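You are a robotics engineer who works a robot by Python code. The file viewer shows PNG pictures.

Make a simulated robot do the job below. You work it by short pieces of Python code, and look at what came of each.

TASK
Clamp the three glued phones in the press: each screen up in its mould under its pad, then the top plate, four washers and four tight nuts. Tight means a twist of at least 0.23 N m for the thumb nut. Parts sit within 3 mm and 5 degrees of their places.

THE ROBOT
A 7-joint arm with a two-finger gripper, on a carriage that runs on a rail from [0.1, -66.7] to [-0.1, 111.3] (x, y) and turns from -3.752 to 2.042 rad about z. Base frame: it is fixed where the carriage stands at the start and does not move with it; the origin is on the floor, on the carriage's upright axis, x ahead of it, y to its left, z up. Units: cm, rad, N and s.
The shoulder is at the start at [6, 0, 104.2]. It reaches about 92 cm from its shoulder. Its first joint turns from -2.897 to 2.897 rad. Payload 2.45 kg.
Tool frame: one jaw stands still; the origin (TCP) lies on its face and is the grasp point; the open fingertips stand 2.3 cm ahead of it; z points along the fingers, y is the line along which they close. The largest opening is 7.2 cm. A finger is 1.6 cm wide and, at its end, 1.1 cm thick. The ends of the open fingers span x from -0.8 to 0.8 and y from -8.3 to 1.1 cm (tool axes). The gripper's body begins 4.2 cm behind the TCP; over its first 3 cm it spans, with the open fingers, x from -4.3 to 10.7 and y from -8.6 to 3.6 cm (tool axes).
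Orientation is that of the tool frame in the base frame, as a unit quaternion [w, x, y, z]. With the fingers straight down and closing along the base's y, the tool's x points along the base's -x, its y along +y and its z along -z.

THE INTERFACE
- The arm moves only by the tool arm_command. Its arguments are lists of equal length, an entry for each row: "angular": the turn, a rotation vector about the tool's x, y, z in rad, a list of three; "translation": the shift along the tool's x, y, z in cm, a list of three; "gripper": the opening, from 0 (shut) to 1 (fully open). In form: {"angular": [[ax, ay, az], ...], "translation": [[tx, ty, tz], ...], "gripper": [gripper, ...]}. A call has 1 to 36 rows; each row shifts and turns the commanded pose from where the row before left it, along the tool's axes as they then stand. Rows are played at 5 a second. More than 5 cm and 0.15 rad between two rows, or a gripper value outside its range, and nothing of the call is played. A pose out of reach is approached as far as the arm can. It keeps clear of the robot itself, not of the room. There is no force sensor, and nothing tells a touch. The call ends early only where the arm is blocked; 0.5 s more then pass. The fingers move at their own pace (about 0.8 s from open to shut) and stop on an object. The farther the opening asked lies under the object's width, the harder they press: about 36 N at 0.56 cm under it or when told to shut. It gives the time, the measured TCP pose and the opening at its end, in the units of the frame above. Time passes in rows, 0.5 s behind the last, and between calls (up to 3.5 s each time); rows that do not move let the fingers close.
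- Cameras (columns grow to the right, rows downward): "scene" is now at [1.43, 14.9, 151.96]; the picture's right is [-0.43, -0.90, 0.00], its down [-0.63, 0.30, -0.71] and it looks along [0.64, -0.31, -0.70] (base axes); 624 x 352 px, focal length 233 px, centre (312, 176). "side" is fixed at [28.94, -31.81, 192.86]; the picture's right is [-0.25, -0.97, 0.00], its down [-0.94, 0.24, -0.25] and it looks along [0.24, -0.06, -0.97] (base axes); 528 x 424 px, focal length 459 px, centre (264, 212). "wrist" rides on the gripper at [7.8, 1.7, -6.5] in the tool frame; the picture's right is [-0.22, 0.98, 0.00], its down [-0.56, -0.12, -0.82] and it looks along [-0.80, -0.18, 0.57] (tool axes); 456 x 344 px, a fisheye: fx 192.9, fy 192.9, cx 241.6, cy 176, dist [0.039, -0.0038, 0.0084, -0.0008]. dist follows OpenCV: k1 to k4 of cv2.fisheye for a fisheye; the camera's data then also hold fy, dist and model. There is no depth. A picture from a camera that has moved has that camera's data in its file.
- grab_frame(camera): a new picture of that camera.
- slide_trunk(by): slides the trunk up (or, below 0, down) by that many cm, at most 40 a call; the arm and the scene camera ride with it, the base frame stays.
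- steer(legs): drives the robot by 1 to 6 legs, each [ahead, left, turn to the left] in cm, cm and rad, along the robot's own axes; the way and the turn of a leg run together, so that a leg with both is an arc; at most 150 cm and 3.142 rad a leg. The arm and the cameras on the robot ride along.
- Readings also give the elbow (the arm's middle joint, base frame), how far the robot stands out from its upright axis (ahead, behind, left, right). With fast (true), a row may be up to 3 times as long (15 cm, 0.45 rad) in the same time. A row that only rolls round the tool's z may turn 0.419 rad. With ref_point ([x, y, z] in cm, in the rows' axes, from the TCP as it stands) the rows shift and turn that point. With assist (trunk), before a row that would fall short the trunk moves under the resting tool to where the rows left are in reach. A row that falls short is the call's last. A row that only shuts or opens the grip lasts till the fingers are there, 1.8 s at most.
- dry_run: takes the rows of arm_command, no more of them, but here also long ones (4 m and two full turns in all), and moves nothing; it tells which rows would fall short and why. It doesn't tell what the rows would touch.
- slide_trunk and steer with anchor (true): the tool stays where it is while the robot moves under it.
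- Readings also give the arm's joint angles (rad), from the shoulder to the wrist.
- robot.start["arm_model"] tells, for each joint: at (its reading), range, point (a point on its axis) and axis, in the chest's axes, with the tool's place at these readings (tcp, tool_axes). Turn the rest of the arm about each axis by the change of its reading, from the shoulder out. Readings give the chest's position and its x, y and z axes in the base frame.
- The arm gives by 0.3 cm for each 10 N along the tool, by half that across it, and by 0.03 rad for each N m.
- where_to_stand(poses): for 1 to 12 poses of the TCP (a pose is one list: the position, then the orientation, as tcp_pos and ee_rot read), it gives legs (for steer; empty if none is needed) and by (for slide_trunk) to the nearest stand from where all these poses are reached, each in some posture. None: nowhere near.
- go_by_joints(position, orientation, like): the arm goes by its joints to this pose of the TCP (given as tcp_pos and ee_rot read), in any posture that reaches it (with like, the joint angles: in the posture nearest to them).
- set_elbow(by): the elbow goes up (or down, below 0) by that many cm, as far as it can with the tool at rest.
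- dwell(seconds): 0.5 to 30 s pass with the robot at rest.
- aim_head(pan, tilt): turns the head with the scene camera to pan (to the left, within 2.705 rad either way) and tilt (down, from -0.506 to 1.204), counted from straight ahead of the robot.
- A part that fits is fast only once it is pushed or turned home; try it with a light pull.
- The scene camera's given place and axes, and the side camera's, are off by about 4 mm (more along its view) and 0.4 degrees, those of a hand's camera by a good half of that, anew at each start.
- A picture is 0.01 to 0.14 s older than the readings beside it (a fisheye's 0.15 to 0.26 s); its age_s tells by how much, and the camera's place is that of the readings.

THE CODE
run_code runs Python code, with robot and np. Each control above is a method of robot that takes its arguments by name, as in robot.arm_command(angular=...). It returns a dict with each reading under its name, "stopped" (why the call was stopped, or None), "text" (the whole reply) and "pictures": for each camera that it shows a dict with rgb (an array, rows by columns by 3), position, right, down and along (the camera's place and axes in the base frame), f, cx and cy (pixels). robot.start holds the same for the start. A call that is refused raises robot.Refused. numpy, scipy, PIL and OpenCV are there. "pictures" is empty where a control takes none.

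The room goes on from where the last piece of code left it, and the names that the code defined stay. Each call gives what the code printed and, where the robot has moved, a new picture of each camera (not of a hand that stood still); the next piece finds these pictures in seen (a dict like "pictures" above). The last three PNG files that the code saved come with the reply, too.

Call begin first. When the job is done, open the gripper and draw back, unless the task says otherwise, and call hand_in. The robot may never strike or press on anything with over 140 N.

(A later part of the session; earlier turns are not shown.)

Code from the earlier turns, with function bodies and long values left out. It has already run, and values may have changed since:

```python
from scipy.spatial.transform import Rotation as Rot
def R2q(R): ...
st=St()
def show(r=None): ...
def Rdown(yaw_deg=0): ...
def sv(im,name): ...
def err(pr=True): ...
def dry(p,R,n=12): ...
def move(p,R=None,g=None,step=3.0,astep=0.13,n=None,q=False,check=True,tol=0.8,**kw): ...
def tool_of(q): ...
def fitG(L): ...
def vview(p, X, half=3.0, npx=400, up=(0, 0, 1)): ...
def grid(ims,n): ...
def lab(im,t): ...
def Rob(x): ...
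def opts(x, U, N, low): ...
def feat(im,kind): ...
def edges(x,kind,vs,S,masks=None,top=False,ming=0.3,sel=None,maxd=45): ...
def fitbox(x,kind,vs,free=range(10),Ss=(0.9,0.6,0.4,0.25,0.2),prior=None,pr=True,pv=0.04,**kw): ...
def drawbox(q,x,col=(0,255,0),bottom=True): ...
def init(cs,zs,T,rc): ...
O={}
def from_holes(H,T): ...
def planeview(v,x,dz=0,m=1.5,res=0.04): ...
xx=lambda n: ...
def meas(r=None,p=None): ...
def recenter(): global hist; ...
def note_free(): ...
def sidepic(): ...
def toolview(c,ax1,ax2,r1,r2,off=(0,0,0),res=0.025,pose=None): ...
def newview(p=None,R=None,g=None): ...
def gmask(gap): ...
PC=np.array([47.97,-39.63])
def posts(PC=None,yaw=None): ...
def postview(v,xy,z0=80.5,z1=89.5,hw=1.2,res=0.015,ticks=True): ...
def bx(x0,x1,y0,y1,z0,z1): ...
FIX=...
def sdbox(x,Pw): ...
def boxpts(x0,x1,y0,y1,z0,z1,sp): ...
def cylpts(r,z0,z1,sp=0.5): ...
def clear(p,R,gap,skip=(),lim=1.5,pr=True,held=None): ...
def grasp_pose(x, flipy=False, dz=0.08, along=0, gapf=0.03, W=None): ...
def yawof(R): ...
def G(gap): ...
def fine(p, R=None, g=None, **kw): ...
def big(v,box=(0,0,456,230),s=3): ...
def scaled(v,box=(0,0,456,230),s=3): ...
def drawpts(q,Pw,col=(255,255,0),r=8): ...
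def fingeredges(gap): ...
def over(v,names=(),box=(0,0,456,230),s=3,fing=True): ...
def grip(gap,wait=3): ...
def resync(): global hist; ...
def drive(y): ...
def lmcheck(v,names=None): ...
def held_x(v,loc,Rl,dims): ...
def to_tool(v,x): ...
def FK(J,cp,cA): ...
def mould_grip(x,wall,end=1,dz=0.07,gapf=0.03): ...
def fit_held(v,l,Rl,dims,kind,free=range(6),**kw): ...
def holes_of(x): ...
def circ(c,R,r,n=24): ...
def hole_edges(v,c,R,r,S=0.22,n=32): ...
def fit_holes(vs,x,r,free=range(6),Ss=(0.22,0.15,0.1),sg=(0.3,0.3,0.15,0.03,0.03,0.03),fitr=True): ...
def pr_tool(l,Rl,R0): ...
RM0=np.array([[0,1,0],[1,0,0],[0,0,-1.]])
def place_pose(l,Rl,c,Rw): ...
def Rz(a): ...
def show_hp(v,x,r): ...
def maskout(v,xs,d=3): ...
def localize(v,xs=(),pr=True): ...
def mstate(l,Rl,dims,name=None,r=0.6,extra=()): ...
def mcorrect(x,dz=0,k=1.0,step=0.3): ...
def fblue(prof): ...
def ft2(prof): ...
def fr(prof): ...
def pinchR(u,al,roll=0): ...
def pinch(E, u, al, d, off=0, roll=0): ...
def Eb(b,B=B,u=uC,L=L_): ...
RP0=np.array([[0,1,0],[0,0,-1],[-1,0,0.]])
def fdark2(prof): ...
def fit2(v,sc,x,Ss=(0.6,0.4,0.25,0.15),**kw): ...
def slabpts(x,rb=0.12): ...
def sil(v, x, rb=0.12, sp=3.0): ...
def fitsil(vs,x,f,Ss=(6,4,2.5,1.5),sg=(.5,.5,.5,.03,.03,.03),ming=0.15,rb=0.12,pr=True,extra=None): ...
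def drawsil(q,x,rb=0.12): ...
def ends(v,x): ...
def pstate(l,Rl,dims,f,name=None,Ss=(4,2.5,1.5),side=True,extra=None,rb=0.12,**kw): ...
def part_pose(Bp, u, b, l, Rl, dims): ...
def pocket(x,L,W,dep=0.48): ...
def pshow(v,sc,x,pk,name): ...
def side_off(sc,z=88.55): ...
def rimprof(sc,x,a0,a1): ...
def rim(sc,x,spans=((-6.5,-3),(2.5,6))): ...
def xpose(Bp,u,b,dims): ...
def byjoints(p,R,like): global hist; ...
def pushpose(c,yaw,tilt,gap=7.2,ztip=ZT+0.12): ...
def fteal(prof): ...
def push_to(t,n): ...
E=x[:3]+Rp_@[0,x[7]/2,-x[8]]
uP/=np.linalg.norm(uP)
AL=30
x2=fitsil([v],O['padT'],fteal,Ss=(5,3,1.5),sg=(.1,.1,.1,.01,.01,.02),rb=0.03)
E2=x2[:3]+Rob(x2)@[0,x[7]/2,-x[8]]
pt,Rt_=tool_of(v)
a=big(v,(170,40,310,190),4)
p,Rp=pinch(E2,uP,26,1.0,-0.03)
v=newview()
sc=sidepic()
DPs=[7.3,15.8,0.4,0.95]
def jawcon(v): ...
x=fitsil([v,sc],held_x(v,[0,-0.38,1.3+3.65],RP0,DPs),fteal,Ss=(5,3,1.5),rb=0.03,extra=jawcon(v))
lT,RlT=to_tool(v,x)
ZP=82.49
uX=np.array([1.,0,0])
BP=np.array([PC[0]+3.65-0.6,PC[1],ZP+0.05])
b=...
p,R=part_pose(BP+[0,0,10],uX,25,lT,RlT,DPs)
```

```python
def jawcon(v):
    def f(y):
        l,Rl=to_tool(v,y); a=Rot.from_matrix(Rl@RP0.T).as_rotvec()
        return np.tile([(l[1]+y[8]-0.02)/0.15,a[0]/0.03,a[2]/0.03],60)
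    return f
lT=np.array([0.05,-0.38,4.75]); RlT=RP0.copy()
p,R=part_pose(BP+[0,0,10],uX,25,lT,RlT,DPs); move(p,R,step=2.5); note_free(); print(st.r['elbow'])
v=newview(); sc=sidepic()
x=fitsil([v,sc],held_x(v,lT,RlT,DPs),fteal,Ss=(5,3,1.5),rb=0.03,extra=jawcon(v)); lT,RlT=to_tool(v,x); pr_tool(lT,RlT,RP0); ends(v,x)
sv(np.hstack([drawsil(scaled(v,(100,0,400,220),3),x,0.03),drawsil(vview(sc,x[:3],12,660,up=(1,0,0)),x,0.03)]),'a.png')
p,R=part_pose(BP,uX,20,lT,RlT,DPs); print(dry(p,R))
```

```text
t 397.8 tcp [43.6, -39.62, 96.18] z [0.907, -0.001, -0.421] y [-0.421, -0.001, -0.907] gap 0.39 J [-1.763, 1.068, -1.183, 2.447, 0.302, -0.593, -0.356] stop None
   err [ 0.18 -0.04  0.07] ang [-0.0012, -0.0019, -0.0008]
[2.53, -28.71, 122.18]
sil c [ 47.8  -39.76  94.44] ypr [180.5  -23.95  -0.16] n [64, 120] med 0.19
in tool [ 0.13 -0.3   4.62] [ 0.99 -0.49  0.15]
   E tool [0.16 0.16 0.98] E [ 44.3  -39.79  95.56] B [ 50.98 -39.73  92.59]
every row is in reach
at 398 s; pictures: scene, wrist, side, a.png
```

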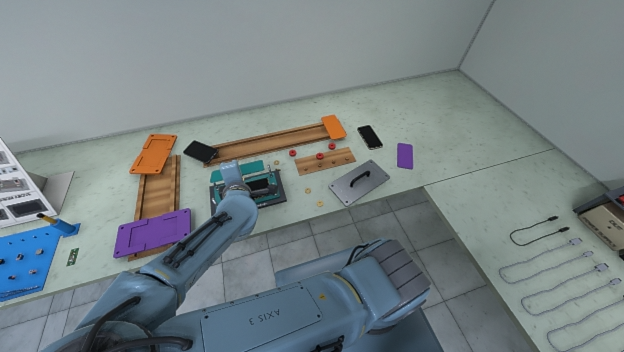

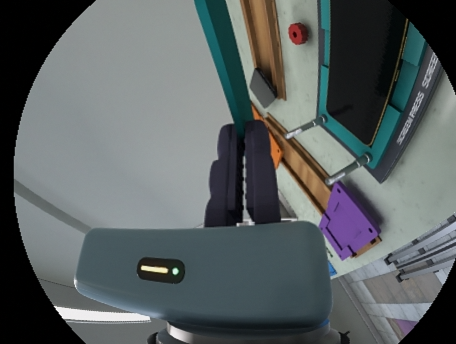

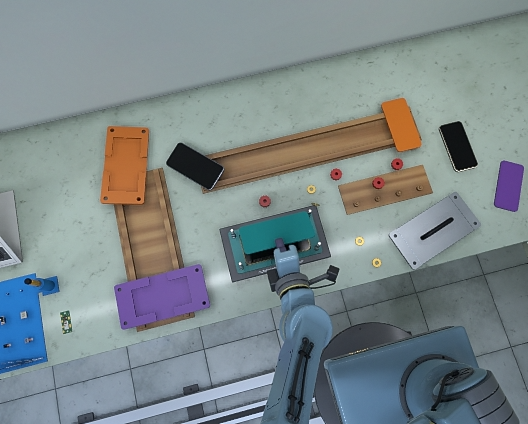

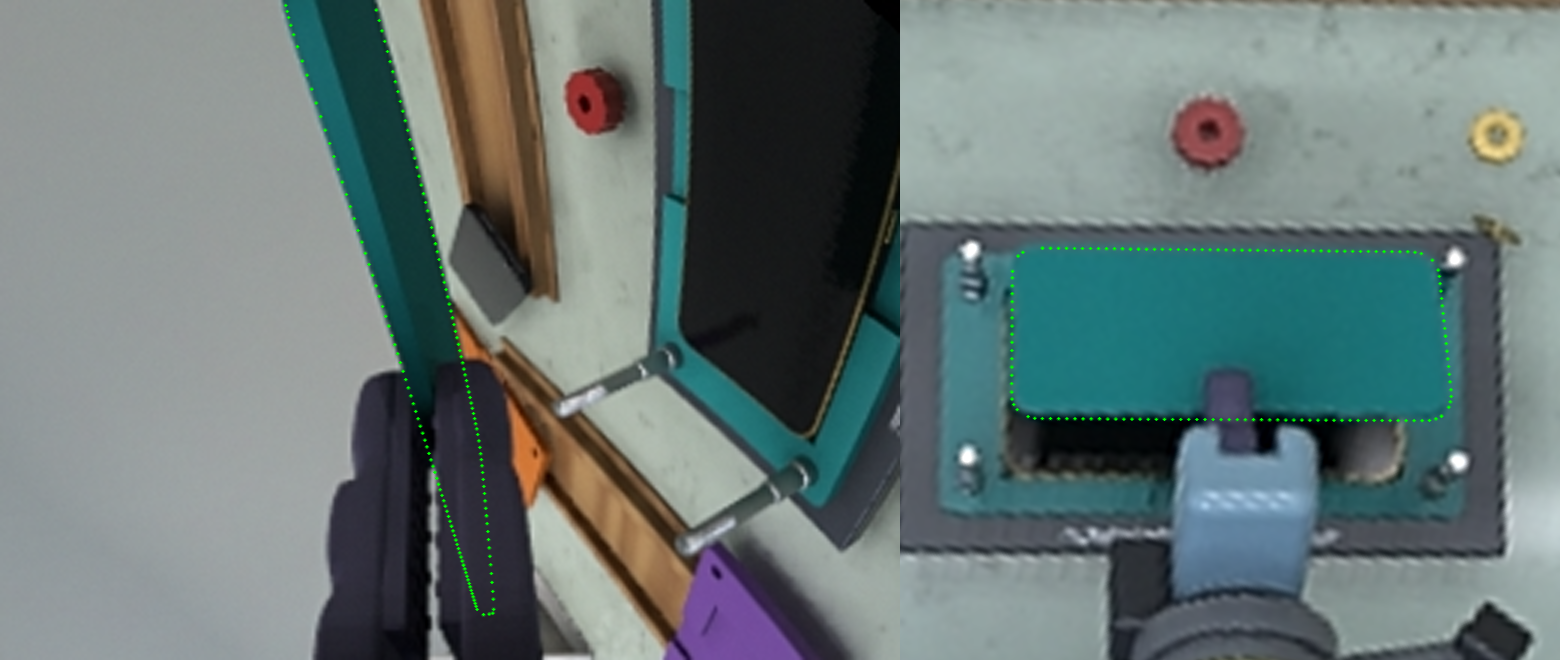

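```python
lT=np.array([0.11,-0.38,4.72]); RlT=Rot.from_rotvec([0,np.radians(-0.2),0]).as_matrix()@RP0
BP=np.array([50.7,PC[1],ZP+0.05])
p,R=part_pose(BP+[0,0,3],uX,21,lT,RlT,DPs); move(p,R,step=1.5,q=True); note_free()
p,R=part_pose(BP+[0,0,0.7],uX,20,lT,RlT,DPs); move(p,R,step=0.8); note_free()
v=newview(); sc=sidepic(); x=held_x(v,lT,RlT,DPs); ends(v,x)
sv(np.hstack([drawsil(scaled(v,(100,0,400,220),3),x,0.03),drawsil(vview(sc,x[:3],12,660,up=(1,0,0)),x,0.03)]),'a.png')
FIX['cutfloor']=bx(42.67,44.2,-41.8,-37.4,81.2,81.66)
Qs=[(22,(44.9,84.0)),(26,(44.5,83.25)),(34,(44.15,82.8)),(45,(44.0,82.6)),(45,(43.0,82.6))]
for al,(qx,qz) in Qs:
    p,R=pinch(np.array([qx,st.cp[1],qz]),uX,al,0); print(al,end=' '); clear(p,R,3.5,skip=('mT',),lim=1.0)
```

```text
t 401.2 tcp [42.97, -39.53, 86.21] z [0.941, 0.003, -0.339] y [-0.339, 0.004, -0.941] gap 0.39 J [-1.763, 1.424, -1.019, 2.405, 0.572, -0.735, -0.143] stop None
   err [ 0.13 -0.03  0.09] ang [0.0055, -0.0033, 0.0046]
   E tool [0.12 0.02 1.07] E [ 43.87 -39.64  85.77] B [ 50.73 -39.59  83.3 ]
22 clear: [(0.44, 'fix', 'phC')]
26 clear: [(0.0, 'fix', 'phC'), (0.56, 'fix', 'cutfloor')]
34 clear: [(0.15, 'fix', 'phC'), (0.19, 'fix', 'cutfloor'), (0.69, 'fix', 'base')]
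45 clear: [(0.13, 'fix', 'cutfloor'), (0.17, 'fix', 'phC'), (0.63, 'fix', 'base')]
45 clear: [(0.43, 'fix', 'cutfloor'), (0.63, 'fix', 'base')]
at 402 s; pictures: scene, wrist, side, a.png
```

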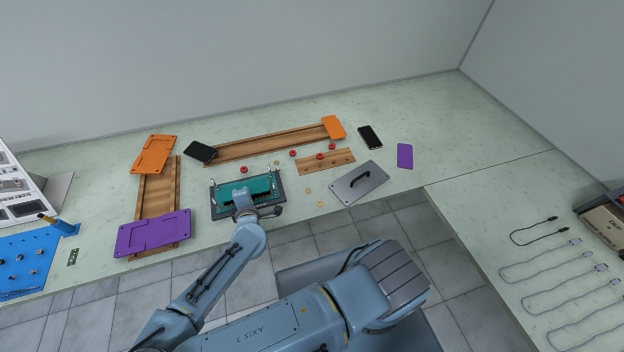

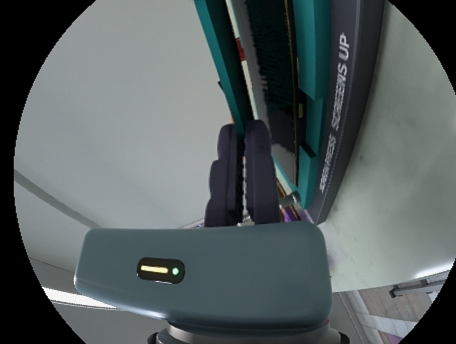

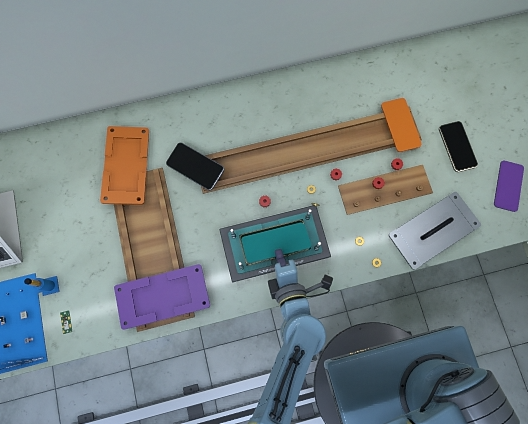

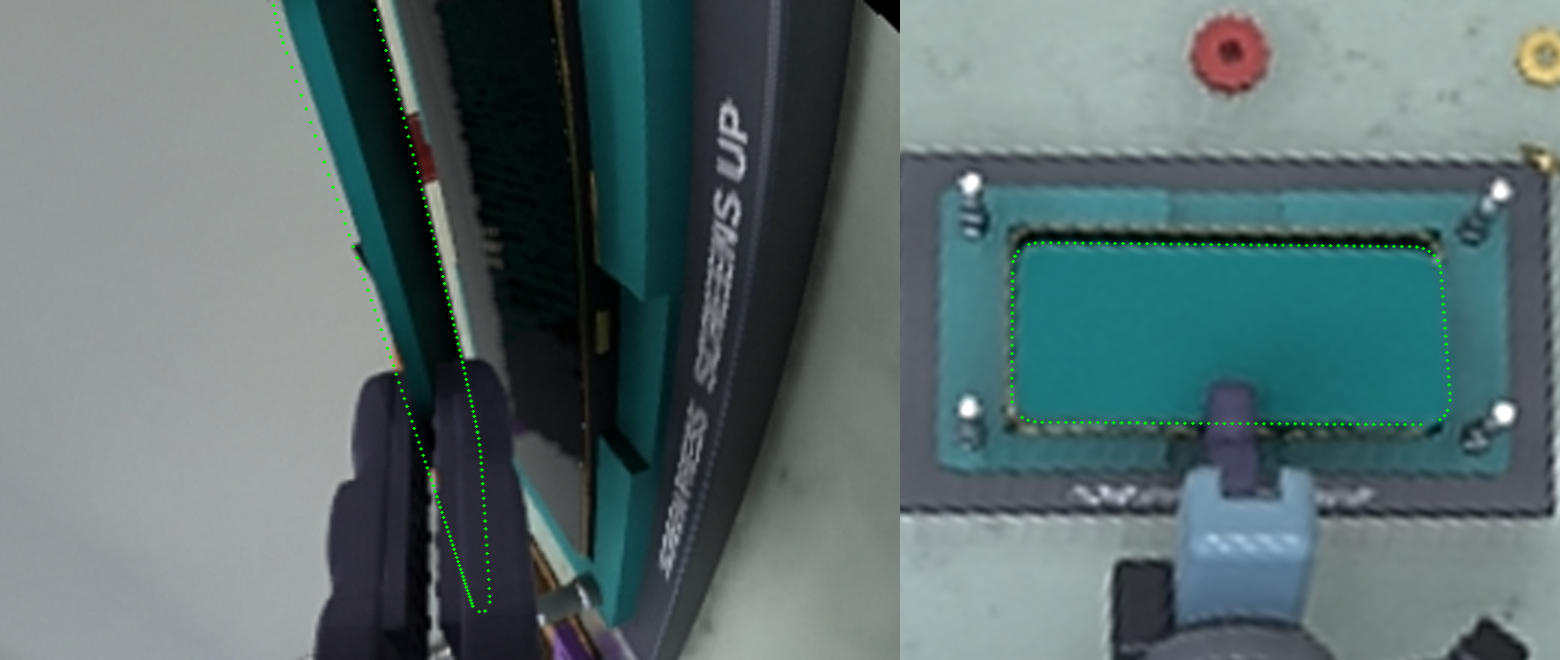

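```python
move(st.cp+[0,0,-0.75],n=4,q=True); print(grip(2.5,3)); yk=st.cp[1]
for al,(qx,qz) in [(22,(44.8,84.0)),(26,(44.35,83.3)),(34,(44.1,82.85)),(43,(43.95,82.62))]:
    p,R=pinch(np.array([qx,yk,qz]),uX,al,0); move(p,R,n=5,q=True)
v=newview(); err(); a=big(v,(130,0,370,220),3)
move(st.cp+[-1.3,0,0],n=7,q=True); v=newview(); sv(np.hstack([a,big(v,(130,0,370,220),3)]),'b.png')
move(st.cp+[-2,0,3],q=True); sc=sidepic(); sv(vview(sc,[*PC,82],12,800,up=(1,0,0))['rgb'][100:700],'a.png')
```

```text
2.47
   err [0.09 0.06 0.08] ang [0.0006, -0.0001, -0.0013]
at 414 s; pictures: scene, wrist, side, b.png, a.png
```

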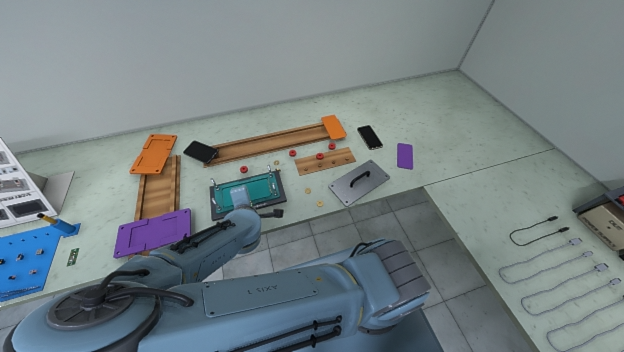

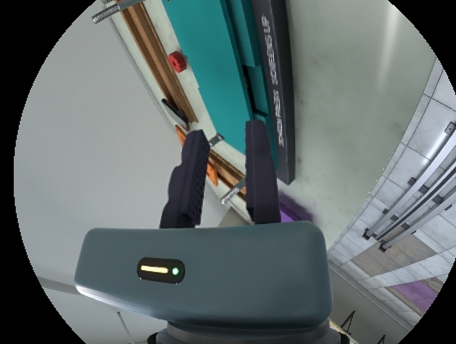

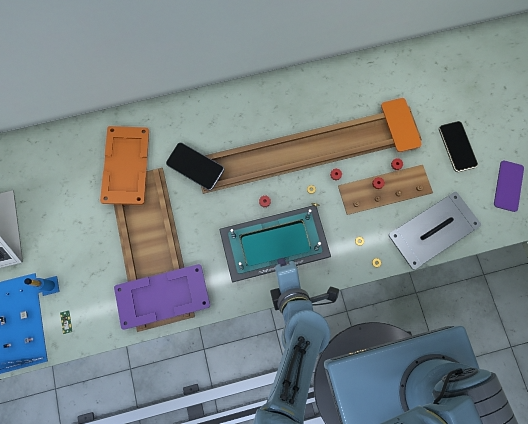

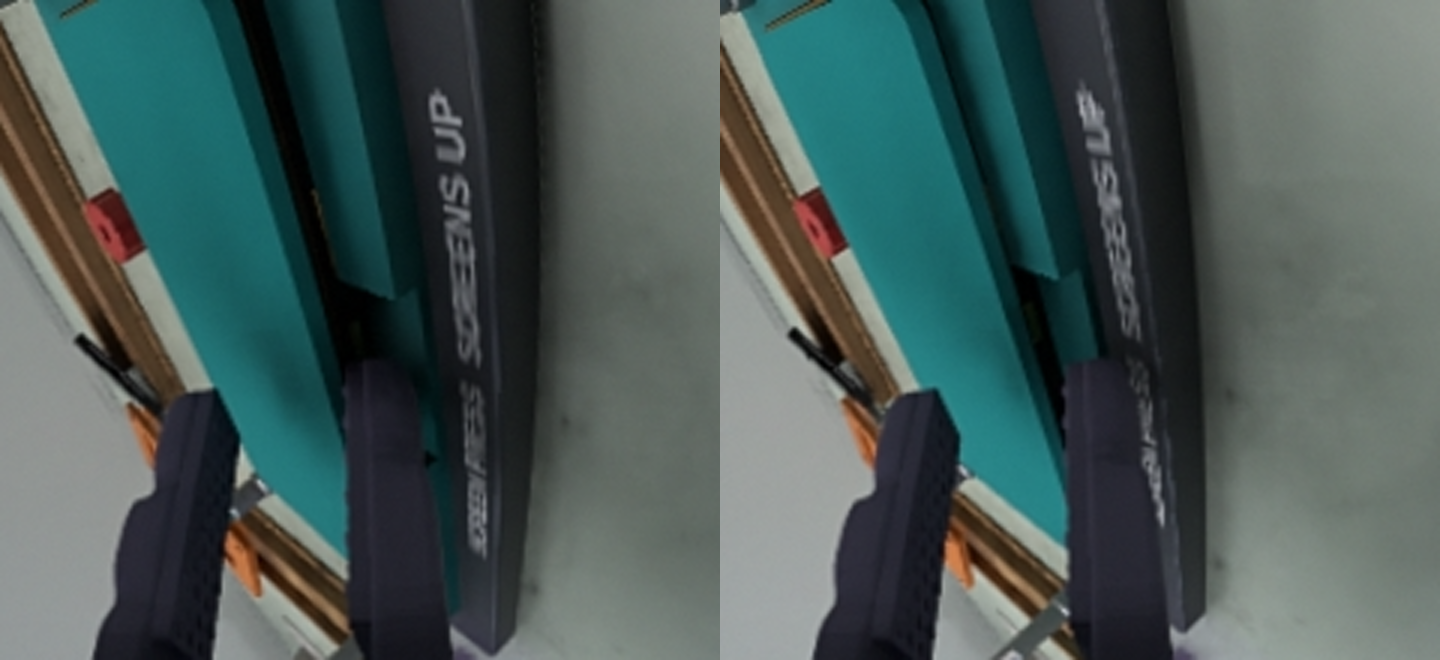

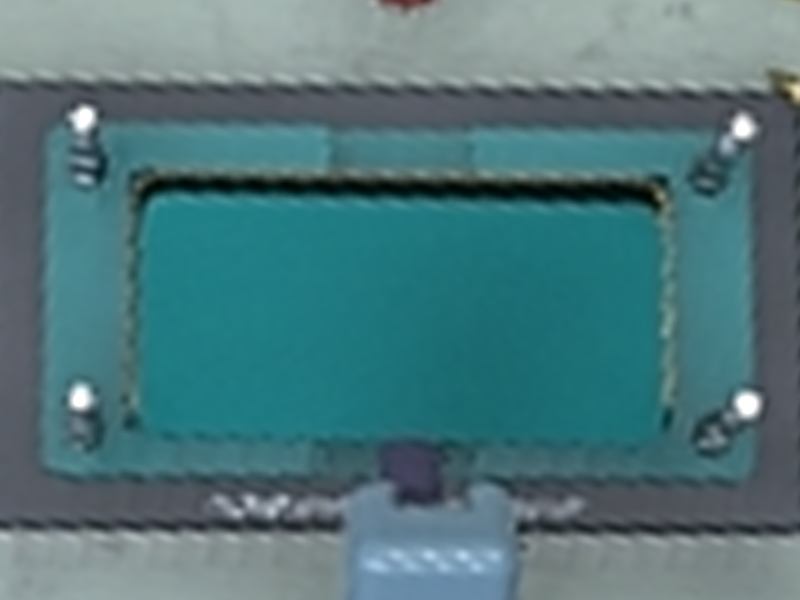

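```python
move([42,-42,108],pinchR(uX,55),step=2.5); print(st.r['elbow'])
byjoints([46,-58,112],Rdown(0),[-0.2,0.2,0,1.9,0,1.1,0.2])
drive(-40); print(st.cp)
def padfit(vs,x,f,free=(0,1,3),pr=True,Ss=(0.3,0.2,0.12)):
    return fitbox(x,f,vs,free=list(free),Ss=Ss,top=True,pv=0.02,ming=0.12,pr=pr)
def fgreen(prof): return np.clip((prof[...,1]-prof[...,0]*0.8)/90,-0.2,1.3)
vs=[localize(newview(p,R,g=1.0),[O['mT']]) for p,R in (([50,-37,93],Rdown(0)),([47,-43,93],Rdown(90)),([47,-36,93],Rdown(-90)))]; note_free()
xT=np.array([47.2,-39.63,ZP+0.4,np.pi/2,0,0,15.8,7.3,0.4,0.95])
xT=padfit(vs,xT,fgreen)
sv(grid([planeview(q_,np.r_[PC,ZP+0.4,np.pi/2,0,0,17,8.5,0,0],res=0.02,m=0.5) for q_ in vs],1),'a.png'); sv(over(vs[0],[xT],fing=False),'b.png')
```

```text
t 415.8 tcp [41.89, -42.16, 108.03] z [0.574, 0.003, -0.819] y [-0.819, -0.0, -0.574] gap 2.47 J [-1.742, 0.291, -1.183, 2.257, -0.386, 0.325, -0.733] stop None
   err [-0.11 -0.16  0.03] ang [0.0023, -0.0009, 0.0022]
[7.29, -51.48, 142.5]
t 420.8 tcp [45.95, -58.02, 112.04] z [0.002, -0.0, -1.0] y [0.002, 1.0, 0.0] gap 2.47 J [-0.161, 0.173, 0.009, 1.936, -0.333, 1.213, -0.159] stop None
   vs asked [-0.03 -0.03  0.02]
robot [-0.02, -40.35, 0.013] None
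[ 45.83 -33.03 112.05]
   loc shift [-0.02 -0.1  -0.07] [ 0.   -0.03  0.01]
   loc shift [ 0.01 -0.07 -0.04] [0.1  0.01 0.15]
   loc shift [-0.03  0.03 -0.04] [-0.08  0.02  0.08]
c [ 47.26 -39.67  82.89] ypr [89.34  0.    0.  ] LWT rc [15.8   7.3   0.4   0.95] n 208 views 3 med 0.07 inl 0.99
at 436 s; pictures: scene, wrist, side, a.png, b.png
```

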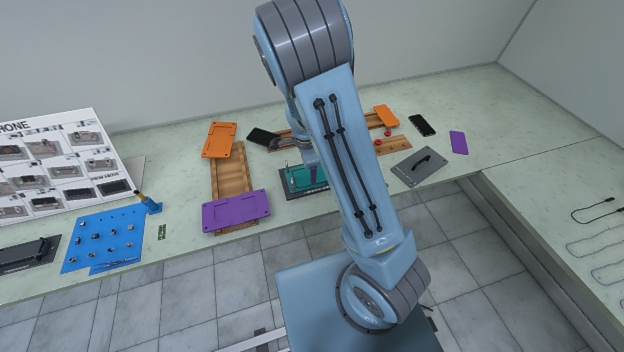

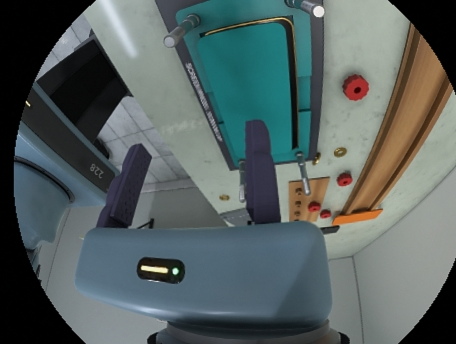

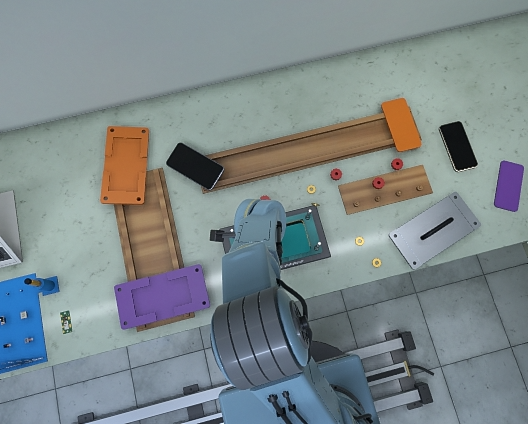

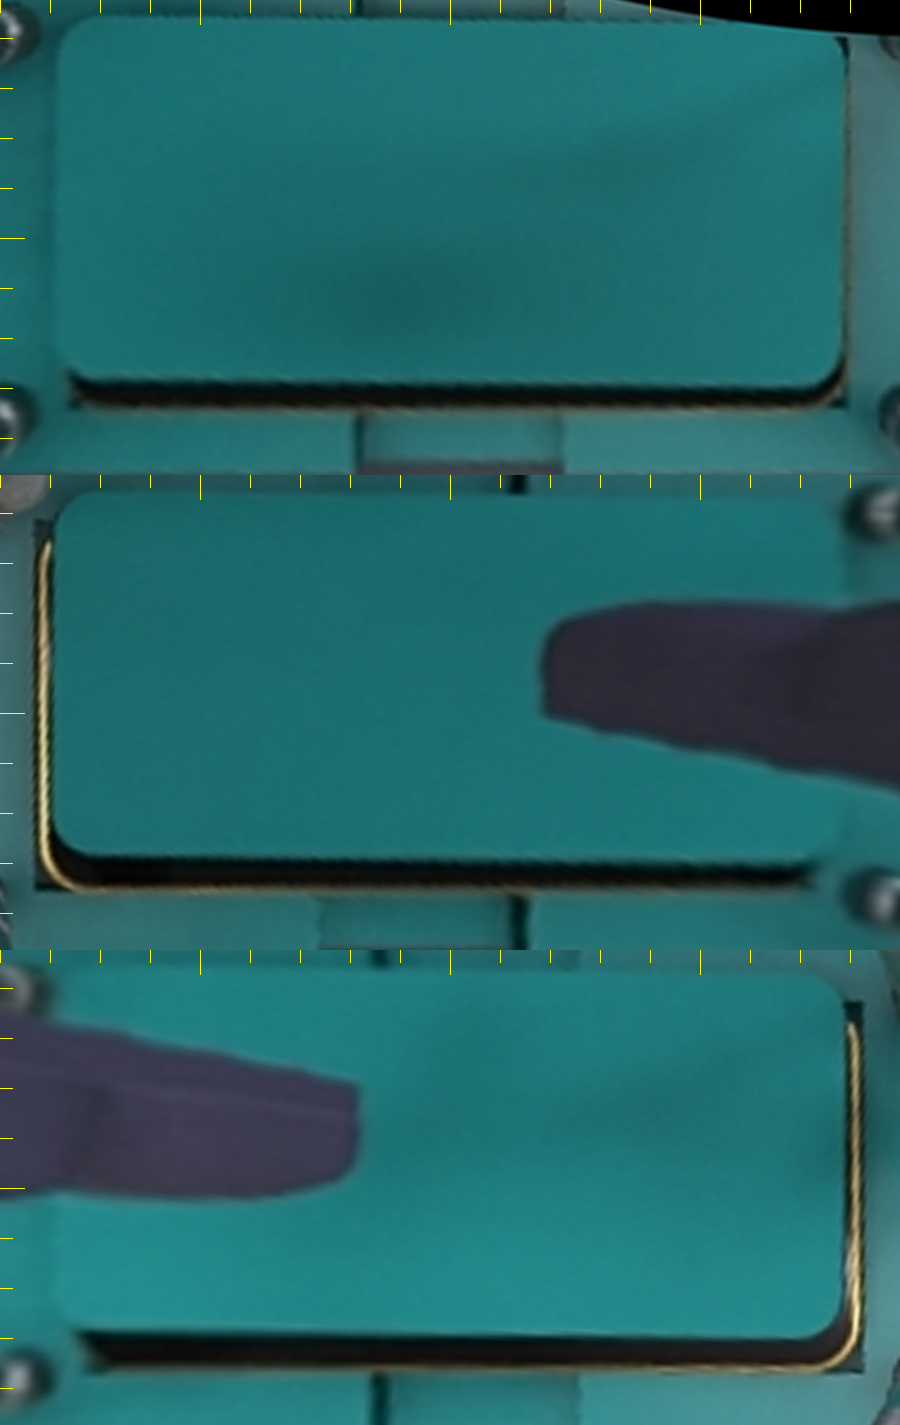

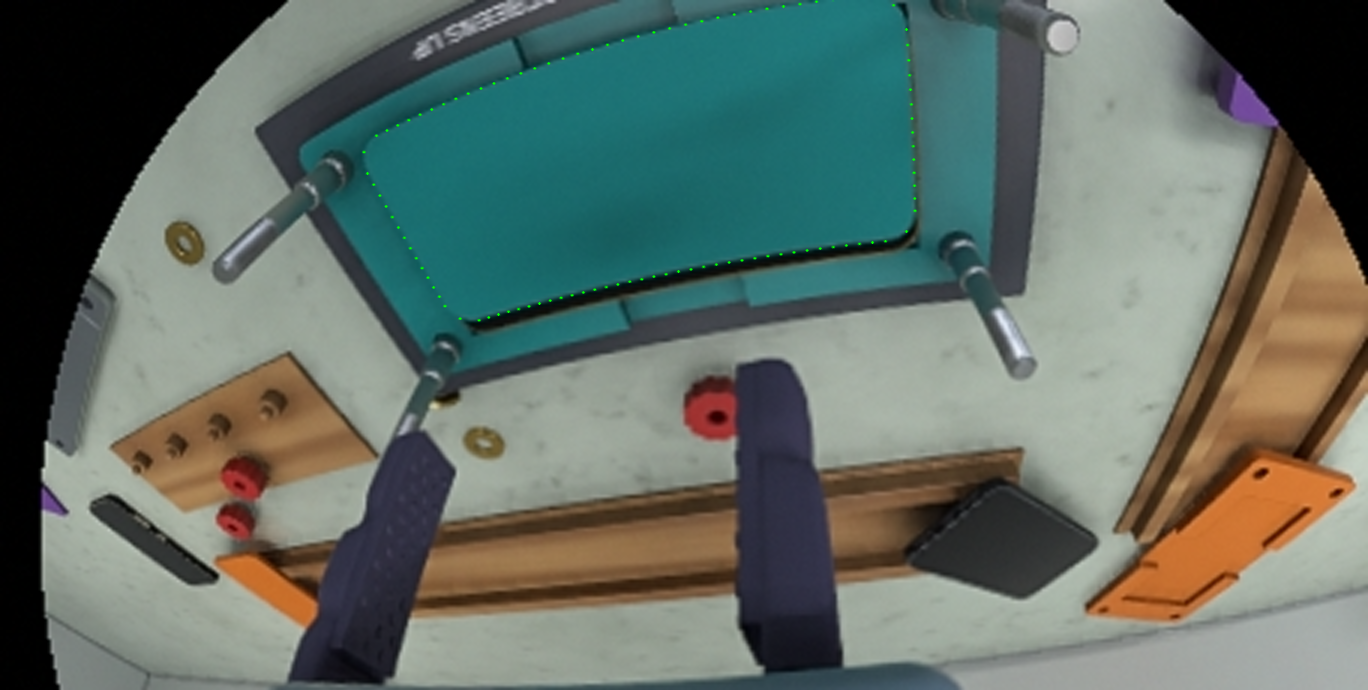

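```python
move([43,-36,93],Rdown(0),q=True)
move([42.1,-36.03,86.5],Rdown(0),q=True); note_free()
p=np.array([42.1,-36.03,ZP+0.1+2.3]); clear(p,Rdown(0),7.2); move(p,step=0.5,q=True)
def where(xs=()):
    v=localize(newview(),list(xs)); p,R=tool_of(v); print('   tool',p,'yaw',round(yawof(R),2),'cmd',st.cp); return v,p,R
v,pt,Rt_=where([O['mT']])
move(st.cp+[43.3-pt[0],0,0.7*(p[2]-pt[2])],n=6,q=True); v,pt,Rt_=where([O['mT']])
xT[0]=pt[0]+0.8+3.65; xT[3]=np.pi/2; xT=padfit([v],xT,fgreen); sv(over(v,[xT]),'a.png')
```

```text
clear: [(0.55, 'fix', 'mT'), (0.55, 'mov', 'mT'), (1.2, 'mov', 'phC'), (1.22, 'fix', 'phC'), (1.43, 'fix', 'base'), (1.43, 'mov', 'base')]
   loc shift [ 0.03 -0.01  0.03] [ 0.06 -0.08  0.04]
   tool [ 42.04 -35.98  84.84] yaw -0.26 cmd [ 42.1  -36.03  84.89]
   loc shift [-0.07  0.02 -0.04] [ 0.01 -0.06  0.09]
   tool [ 43.23 -36.12  84.92] yaw -0.23 cmd [ 43.36 -36.03  84.92]
c [ 47.62 -39.72  82.89] ypr [89.58  0.    0.  ] LWT rc [15.8   7.3   0.4   0.95] n 49 views 1 med 0.22 inl 0.73
at 444 s; pictures: scene, wrist, side, a.png
```

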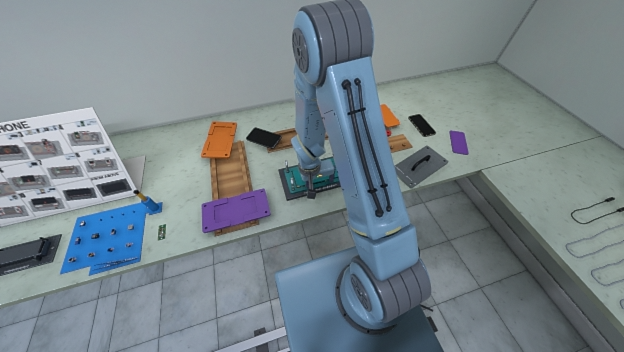

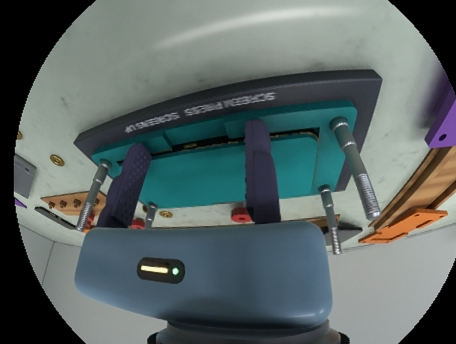

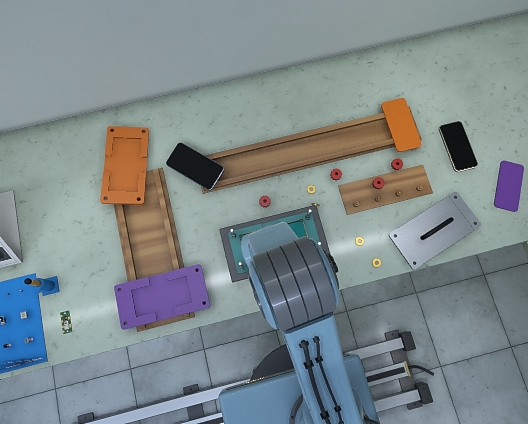

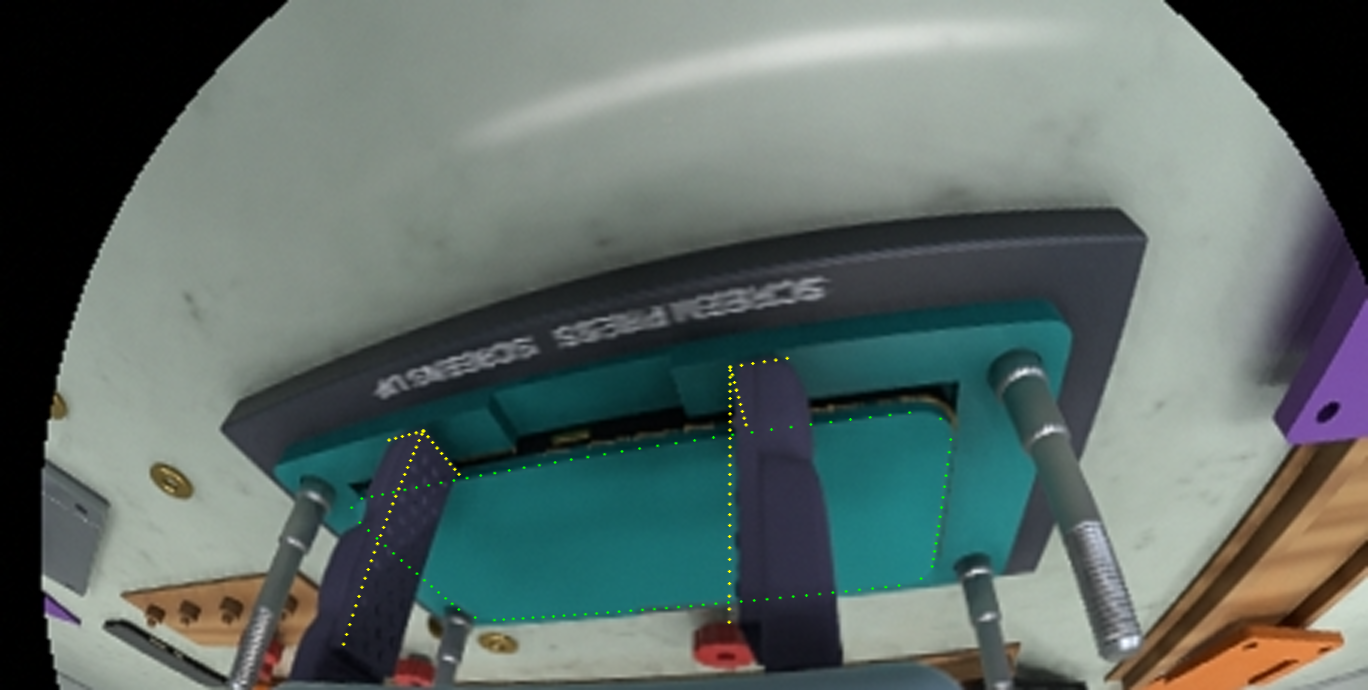

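```python
move(st.cp+[0.27,0,0],Rdown(0.3),n=3,q=True); v,pt,Rt_=where([O['mT']])
move(st.cp+[-0.6,0,0.2],n=2,q=True); move(st.cp+[0,0,8],q=True)
def topviews(g=1.0,z=93): 
    vs=[localize(newview(p,R,g=g),[np.r_[O['mT'][:2],TOPZ,O['mT'][3:8],TOPZ-81.16,0.7]],pr=False) for p,R in (([51,-37,z],Rdown(0)),([47,-43,z],Rdown(90)),([47,-36,z],Rdown(-90)))]; note_free(); return vs
TOPZ=82.04
vs=topviews(); xT[0]=47.9; xT=padfit(vs,xT,fgreen); O['padT']=xT
sv(grid([planeview(q_,np.r_[PC,ZP+0.4,np.pi/2,0,0,17,8.5,0,0],res=0.02,m=0.5) for q_ in vs],1),'a.png')
```

```text
loc shift [-0.07 -0.04 -0.04] [ 0.01 -0.07  0.03]
   tool [ 43.53 -36.13  84.94] yaw 0.27 cmd [ 43.63 -36.03  84.92]
c [ 47.98 -39.61  82.89] ypr [90.23  0.    0.  ] LWT rc [15.8   7.3   0.4   0.95] n 184 views 3 med 0.23 inl 0.84
at 459 s; pictures: scene, wrist, side, a.png
```

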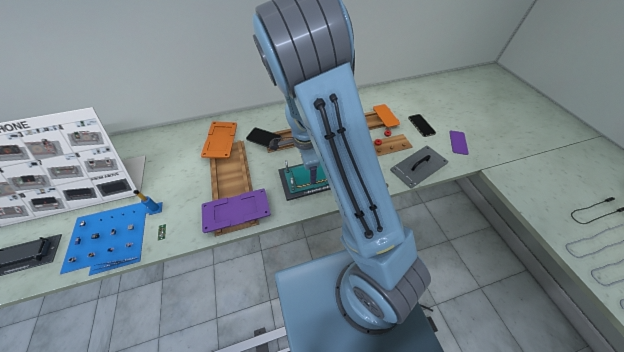

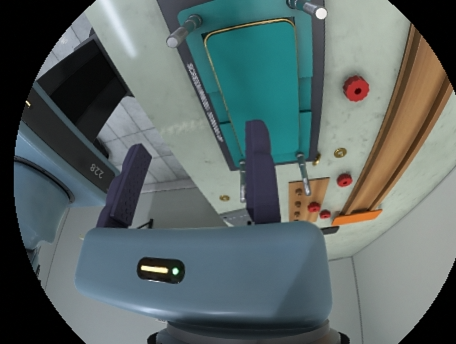

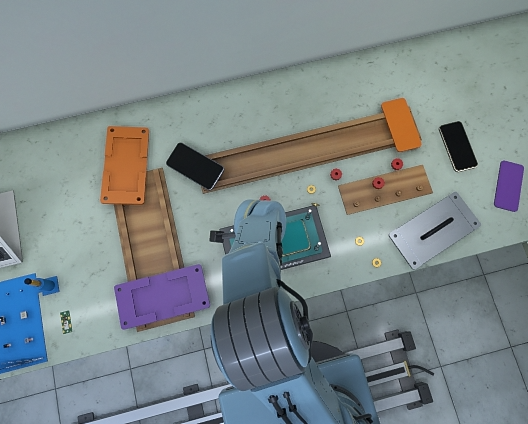

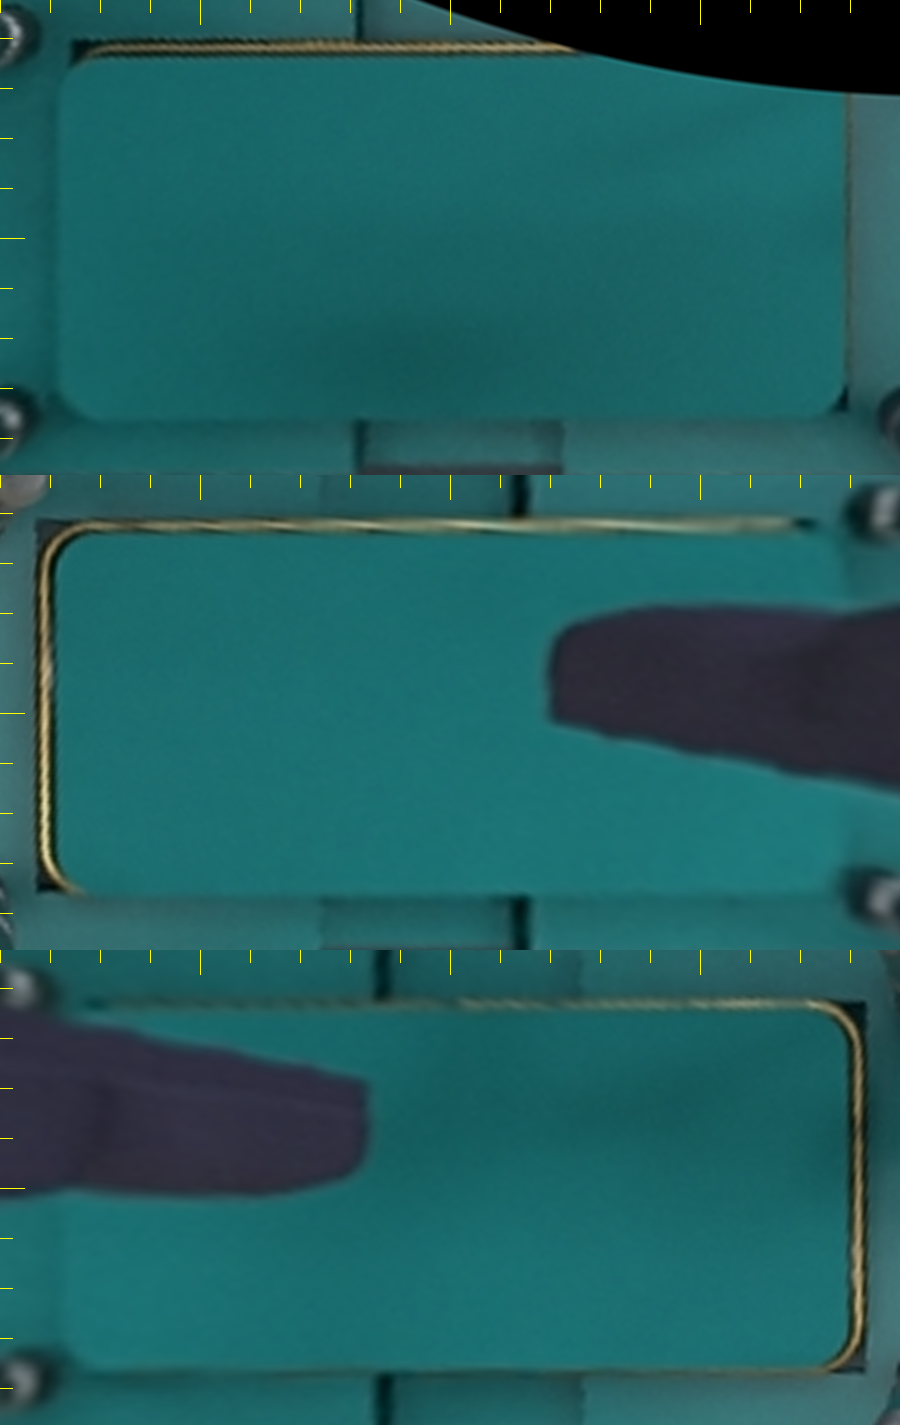

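```python
move([52,-32,99],Rdown(0),q=True); drive(-22)
pg,Rg=mould_grip(O['mO'],3.15,-1,gapf=0.6,dz=0.05); print(pg,yawof(Rg)); clear(pg,Rg,4.6)
move(pg+[0,0,12],Rg,g=G(4.6)); note_free()
va=newview(pg+[5,0,8],Rg); note_free(); vb=newview(pg-Rg[:,2]*2.5,Rg); note_free()
x,rO=fit_holes([vb],O['mO'],0.53,Ss=(0.3,0.2,0.1),sg=(0.2,0.2,0.1,0.02,0.02,0.02)); print(x[:3],np.degrees(x[3:6]),O['mO'][:3],np.degrees(O['mO'][3:6]))
q=scaled(vb); q['rgb']=drawbox(q,x,bottom=False)
for h in holes_of(x): q=drawpts(q,circ(h,Rob(x),rO),(255,0,0),6)
sv(q['rgb'],'a.png')
```

```text
robot [0.12, -22.11, 0.011] None
[66.14 -5.17 84.37] 76.19615643709368
clear: [(-0.35, 'mov', 'mO'), (0.51, 'mov', 'mr1'), (0.6, 'fix', 'mO'), (0.62, 'fix', 'mr1'), (1.24, 'mov', 'mrack')]
t 468.0 tcp [66.22, -5.32, 96.39] z [-0.031, 0.108, -0.994] y [-0.97, 0.236, 0.056] gap 4.6 J [-0.056, 0.869, 0.326, 1.274, -0.49, 1.213, -1.304] stop None
   err [ 0.08 -0.15  0.02] ang [-0.0017, 0.0016, 0.0024]
holes n [[32, 32, 19, 32]] r 0.529 med px 0.06685933656740715 sd [0.0074, 0.0065, 0.0093, 0.0005, 0.0008, 0.0014, 0.0023]
[77.05 -7.67 81.81] [-13.63   3.36   6.31] [76.95 -7.64 81.92] [-13.8    3.14   5.7 ]
at 471 s; pictures: scene, wrist, side, a.png
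```

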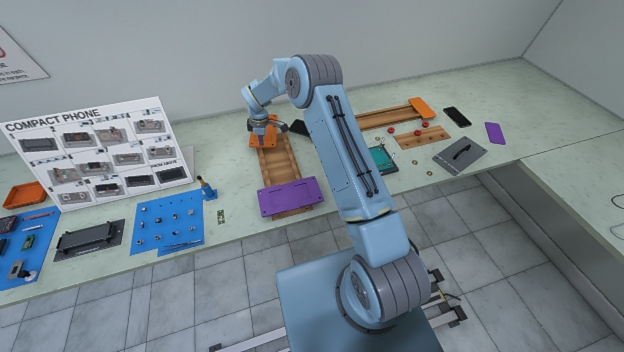

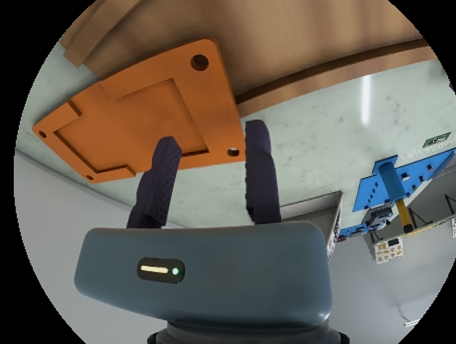

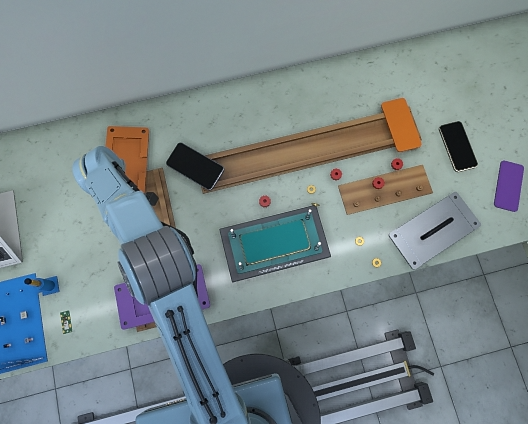

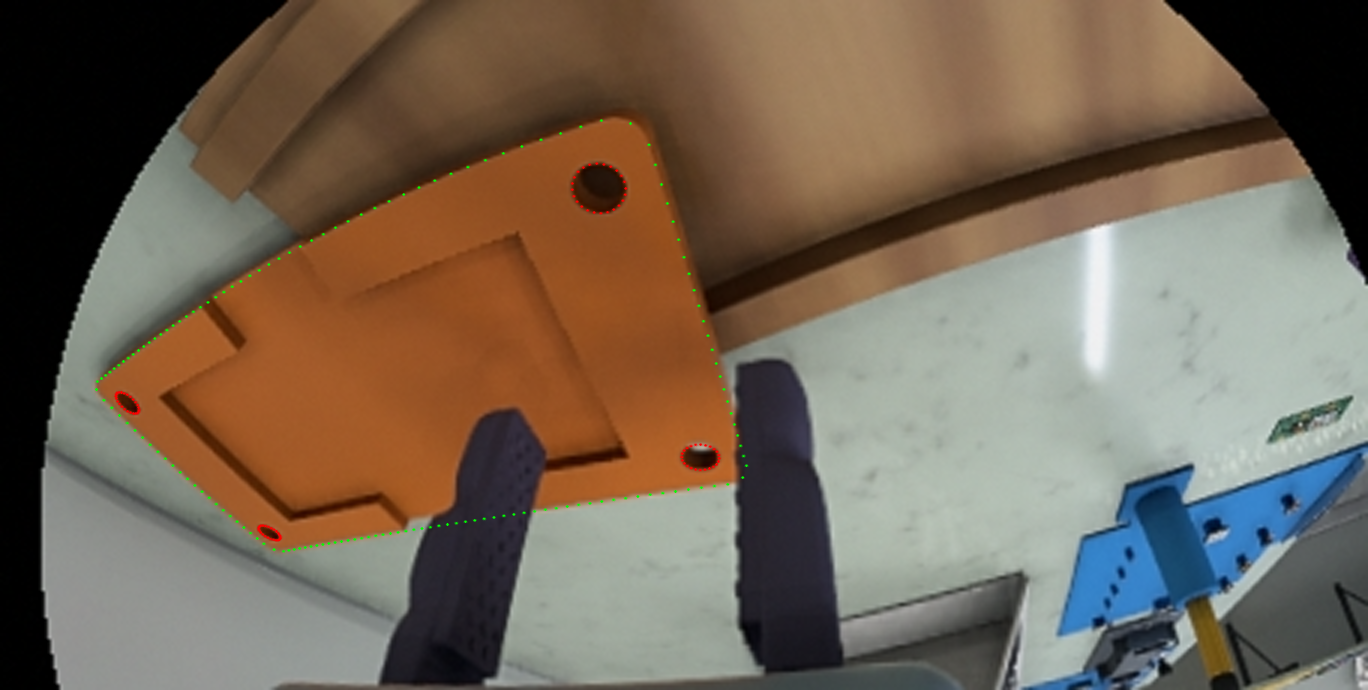

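```python
O['mO']=x; O['mO'][8]=0.86
pg,Rg=mould_grip(O['mO'],3.15,-1,gapf=0.6,dz=0.1); move(pg,Rg,step=0.6)
p2,_=mould_grip(O['mO'],3.15,-1,gapf=0.03,dz=0.08); move(p2,Rg,step=0.28,q=True)
for gp in (3.5,2.95,2.1): print(gp,grip(gp))
v=newview(); lM,RlM=to_tool(v,O['mO']); print(lM)
move(p2+[0,0,1.5],Rg,step=0.4,q=True); v=newview(); sv(over(v,[held_x(v,lM,RlM,O['mO'][6:])]),'b.png')
move(p2+[-2,0,12],Rdown(76),step=2); note_free()
v=newview(); x,rO=fit_holes([v],held_x(v,lM,RlM,O['mO'][6:]),0.53); lM,RlM=to_tool(v,x)
if RlM[1,0]<0: RlM=RlM@Rz(np.pi)
pr_tool(lM,RlM,RM0); sv(show_hp(v,x,rO),'a.png')
```

```text
t 472.7 tcp [66.27, -5.25, 84.37] z [-0.028, 0.12, -0.992] y [-0.969, 0.24, 0.056] gap 4.6 J [-0.056, 1.04, 0.314, 1.323, -0.456, 0.949, -1.21] stop None
   err [0.02 0.02 0.01] ang [-0.0007, -0.0023, -0.0047]
3.5 3.46
2.95 3.12
2.1 3.09
[  0.06 -10.79   1.9 ]
t 480.5 tcp [64.7, -5.42, 96.29] z [0.0, 0.003, -1.0] y [-0.969, 0.246, 0.0] gap 3.09 J [-0.12, 0.82, 0.257, 1.358, -0.541, 1.162, -1.21] stop None
   err [-0.1  -0.02 -0.01] ang [0.0028, -0.0003, -0.0038]
holes n [[14, 32, 14, 17]] r 0.503 med px 0.15723664711234764 sd [0.0116, 0.0098, 0.0106, 0.0009, 0.0013, 0.0022, 0.0055]
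in tool [  0.09 -10.58   1.9 ] [-0.16 -0.27 -0.23]
at 481 s; pictures: scene, wrist, side, b.png, a.png
```

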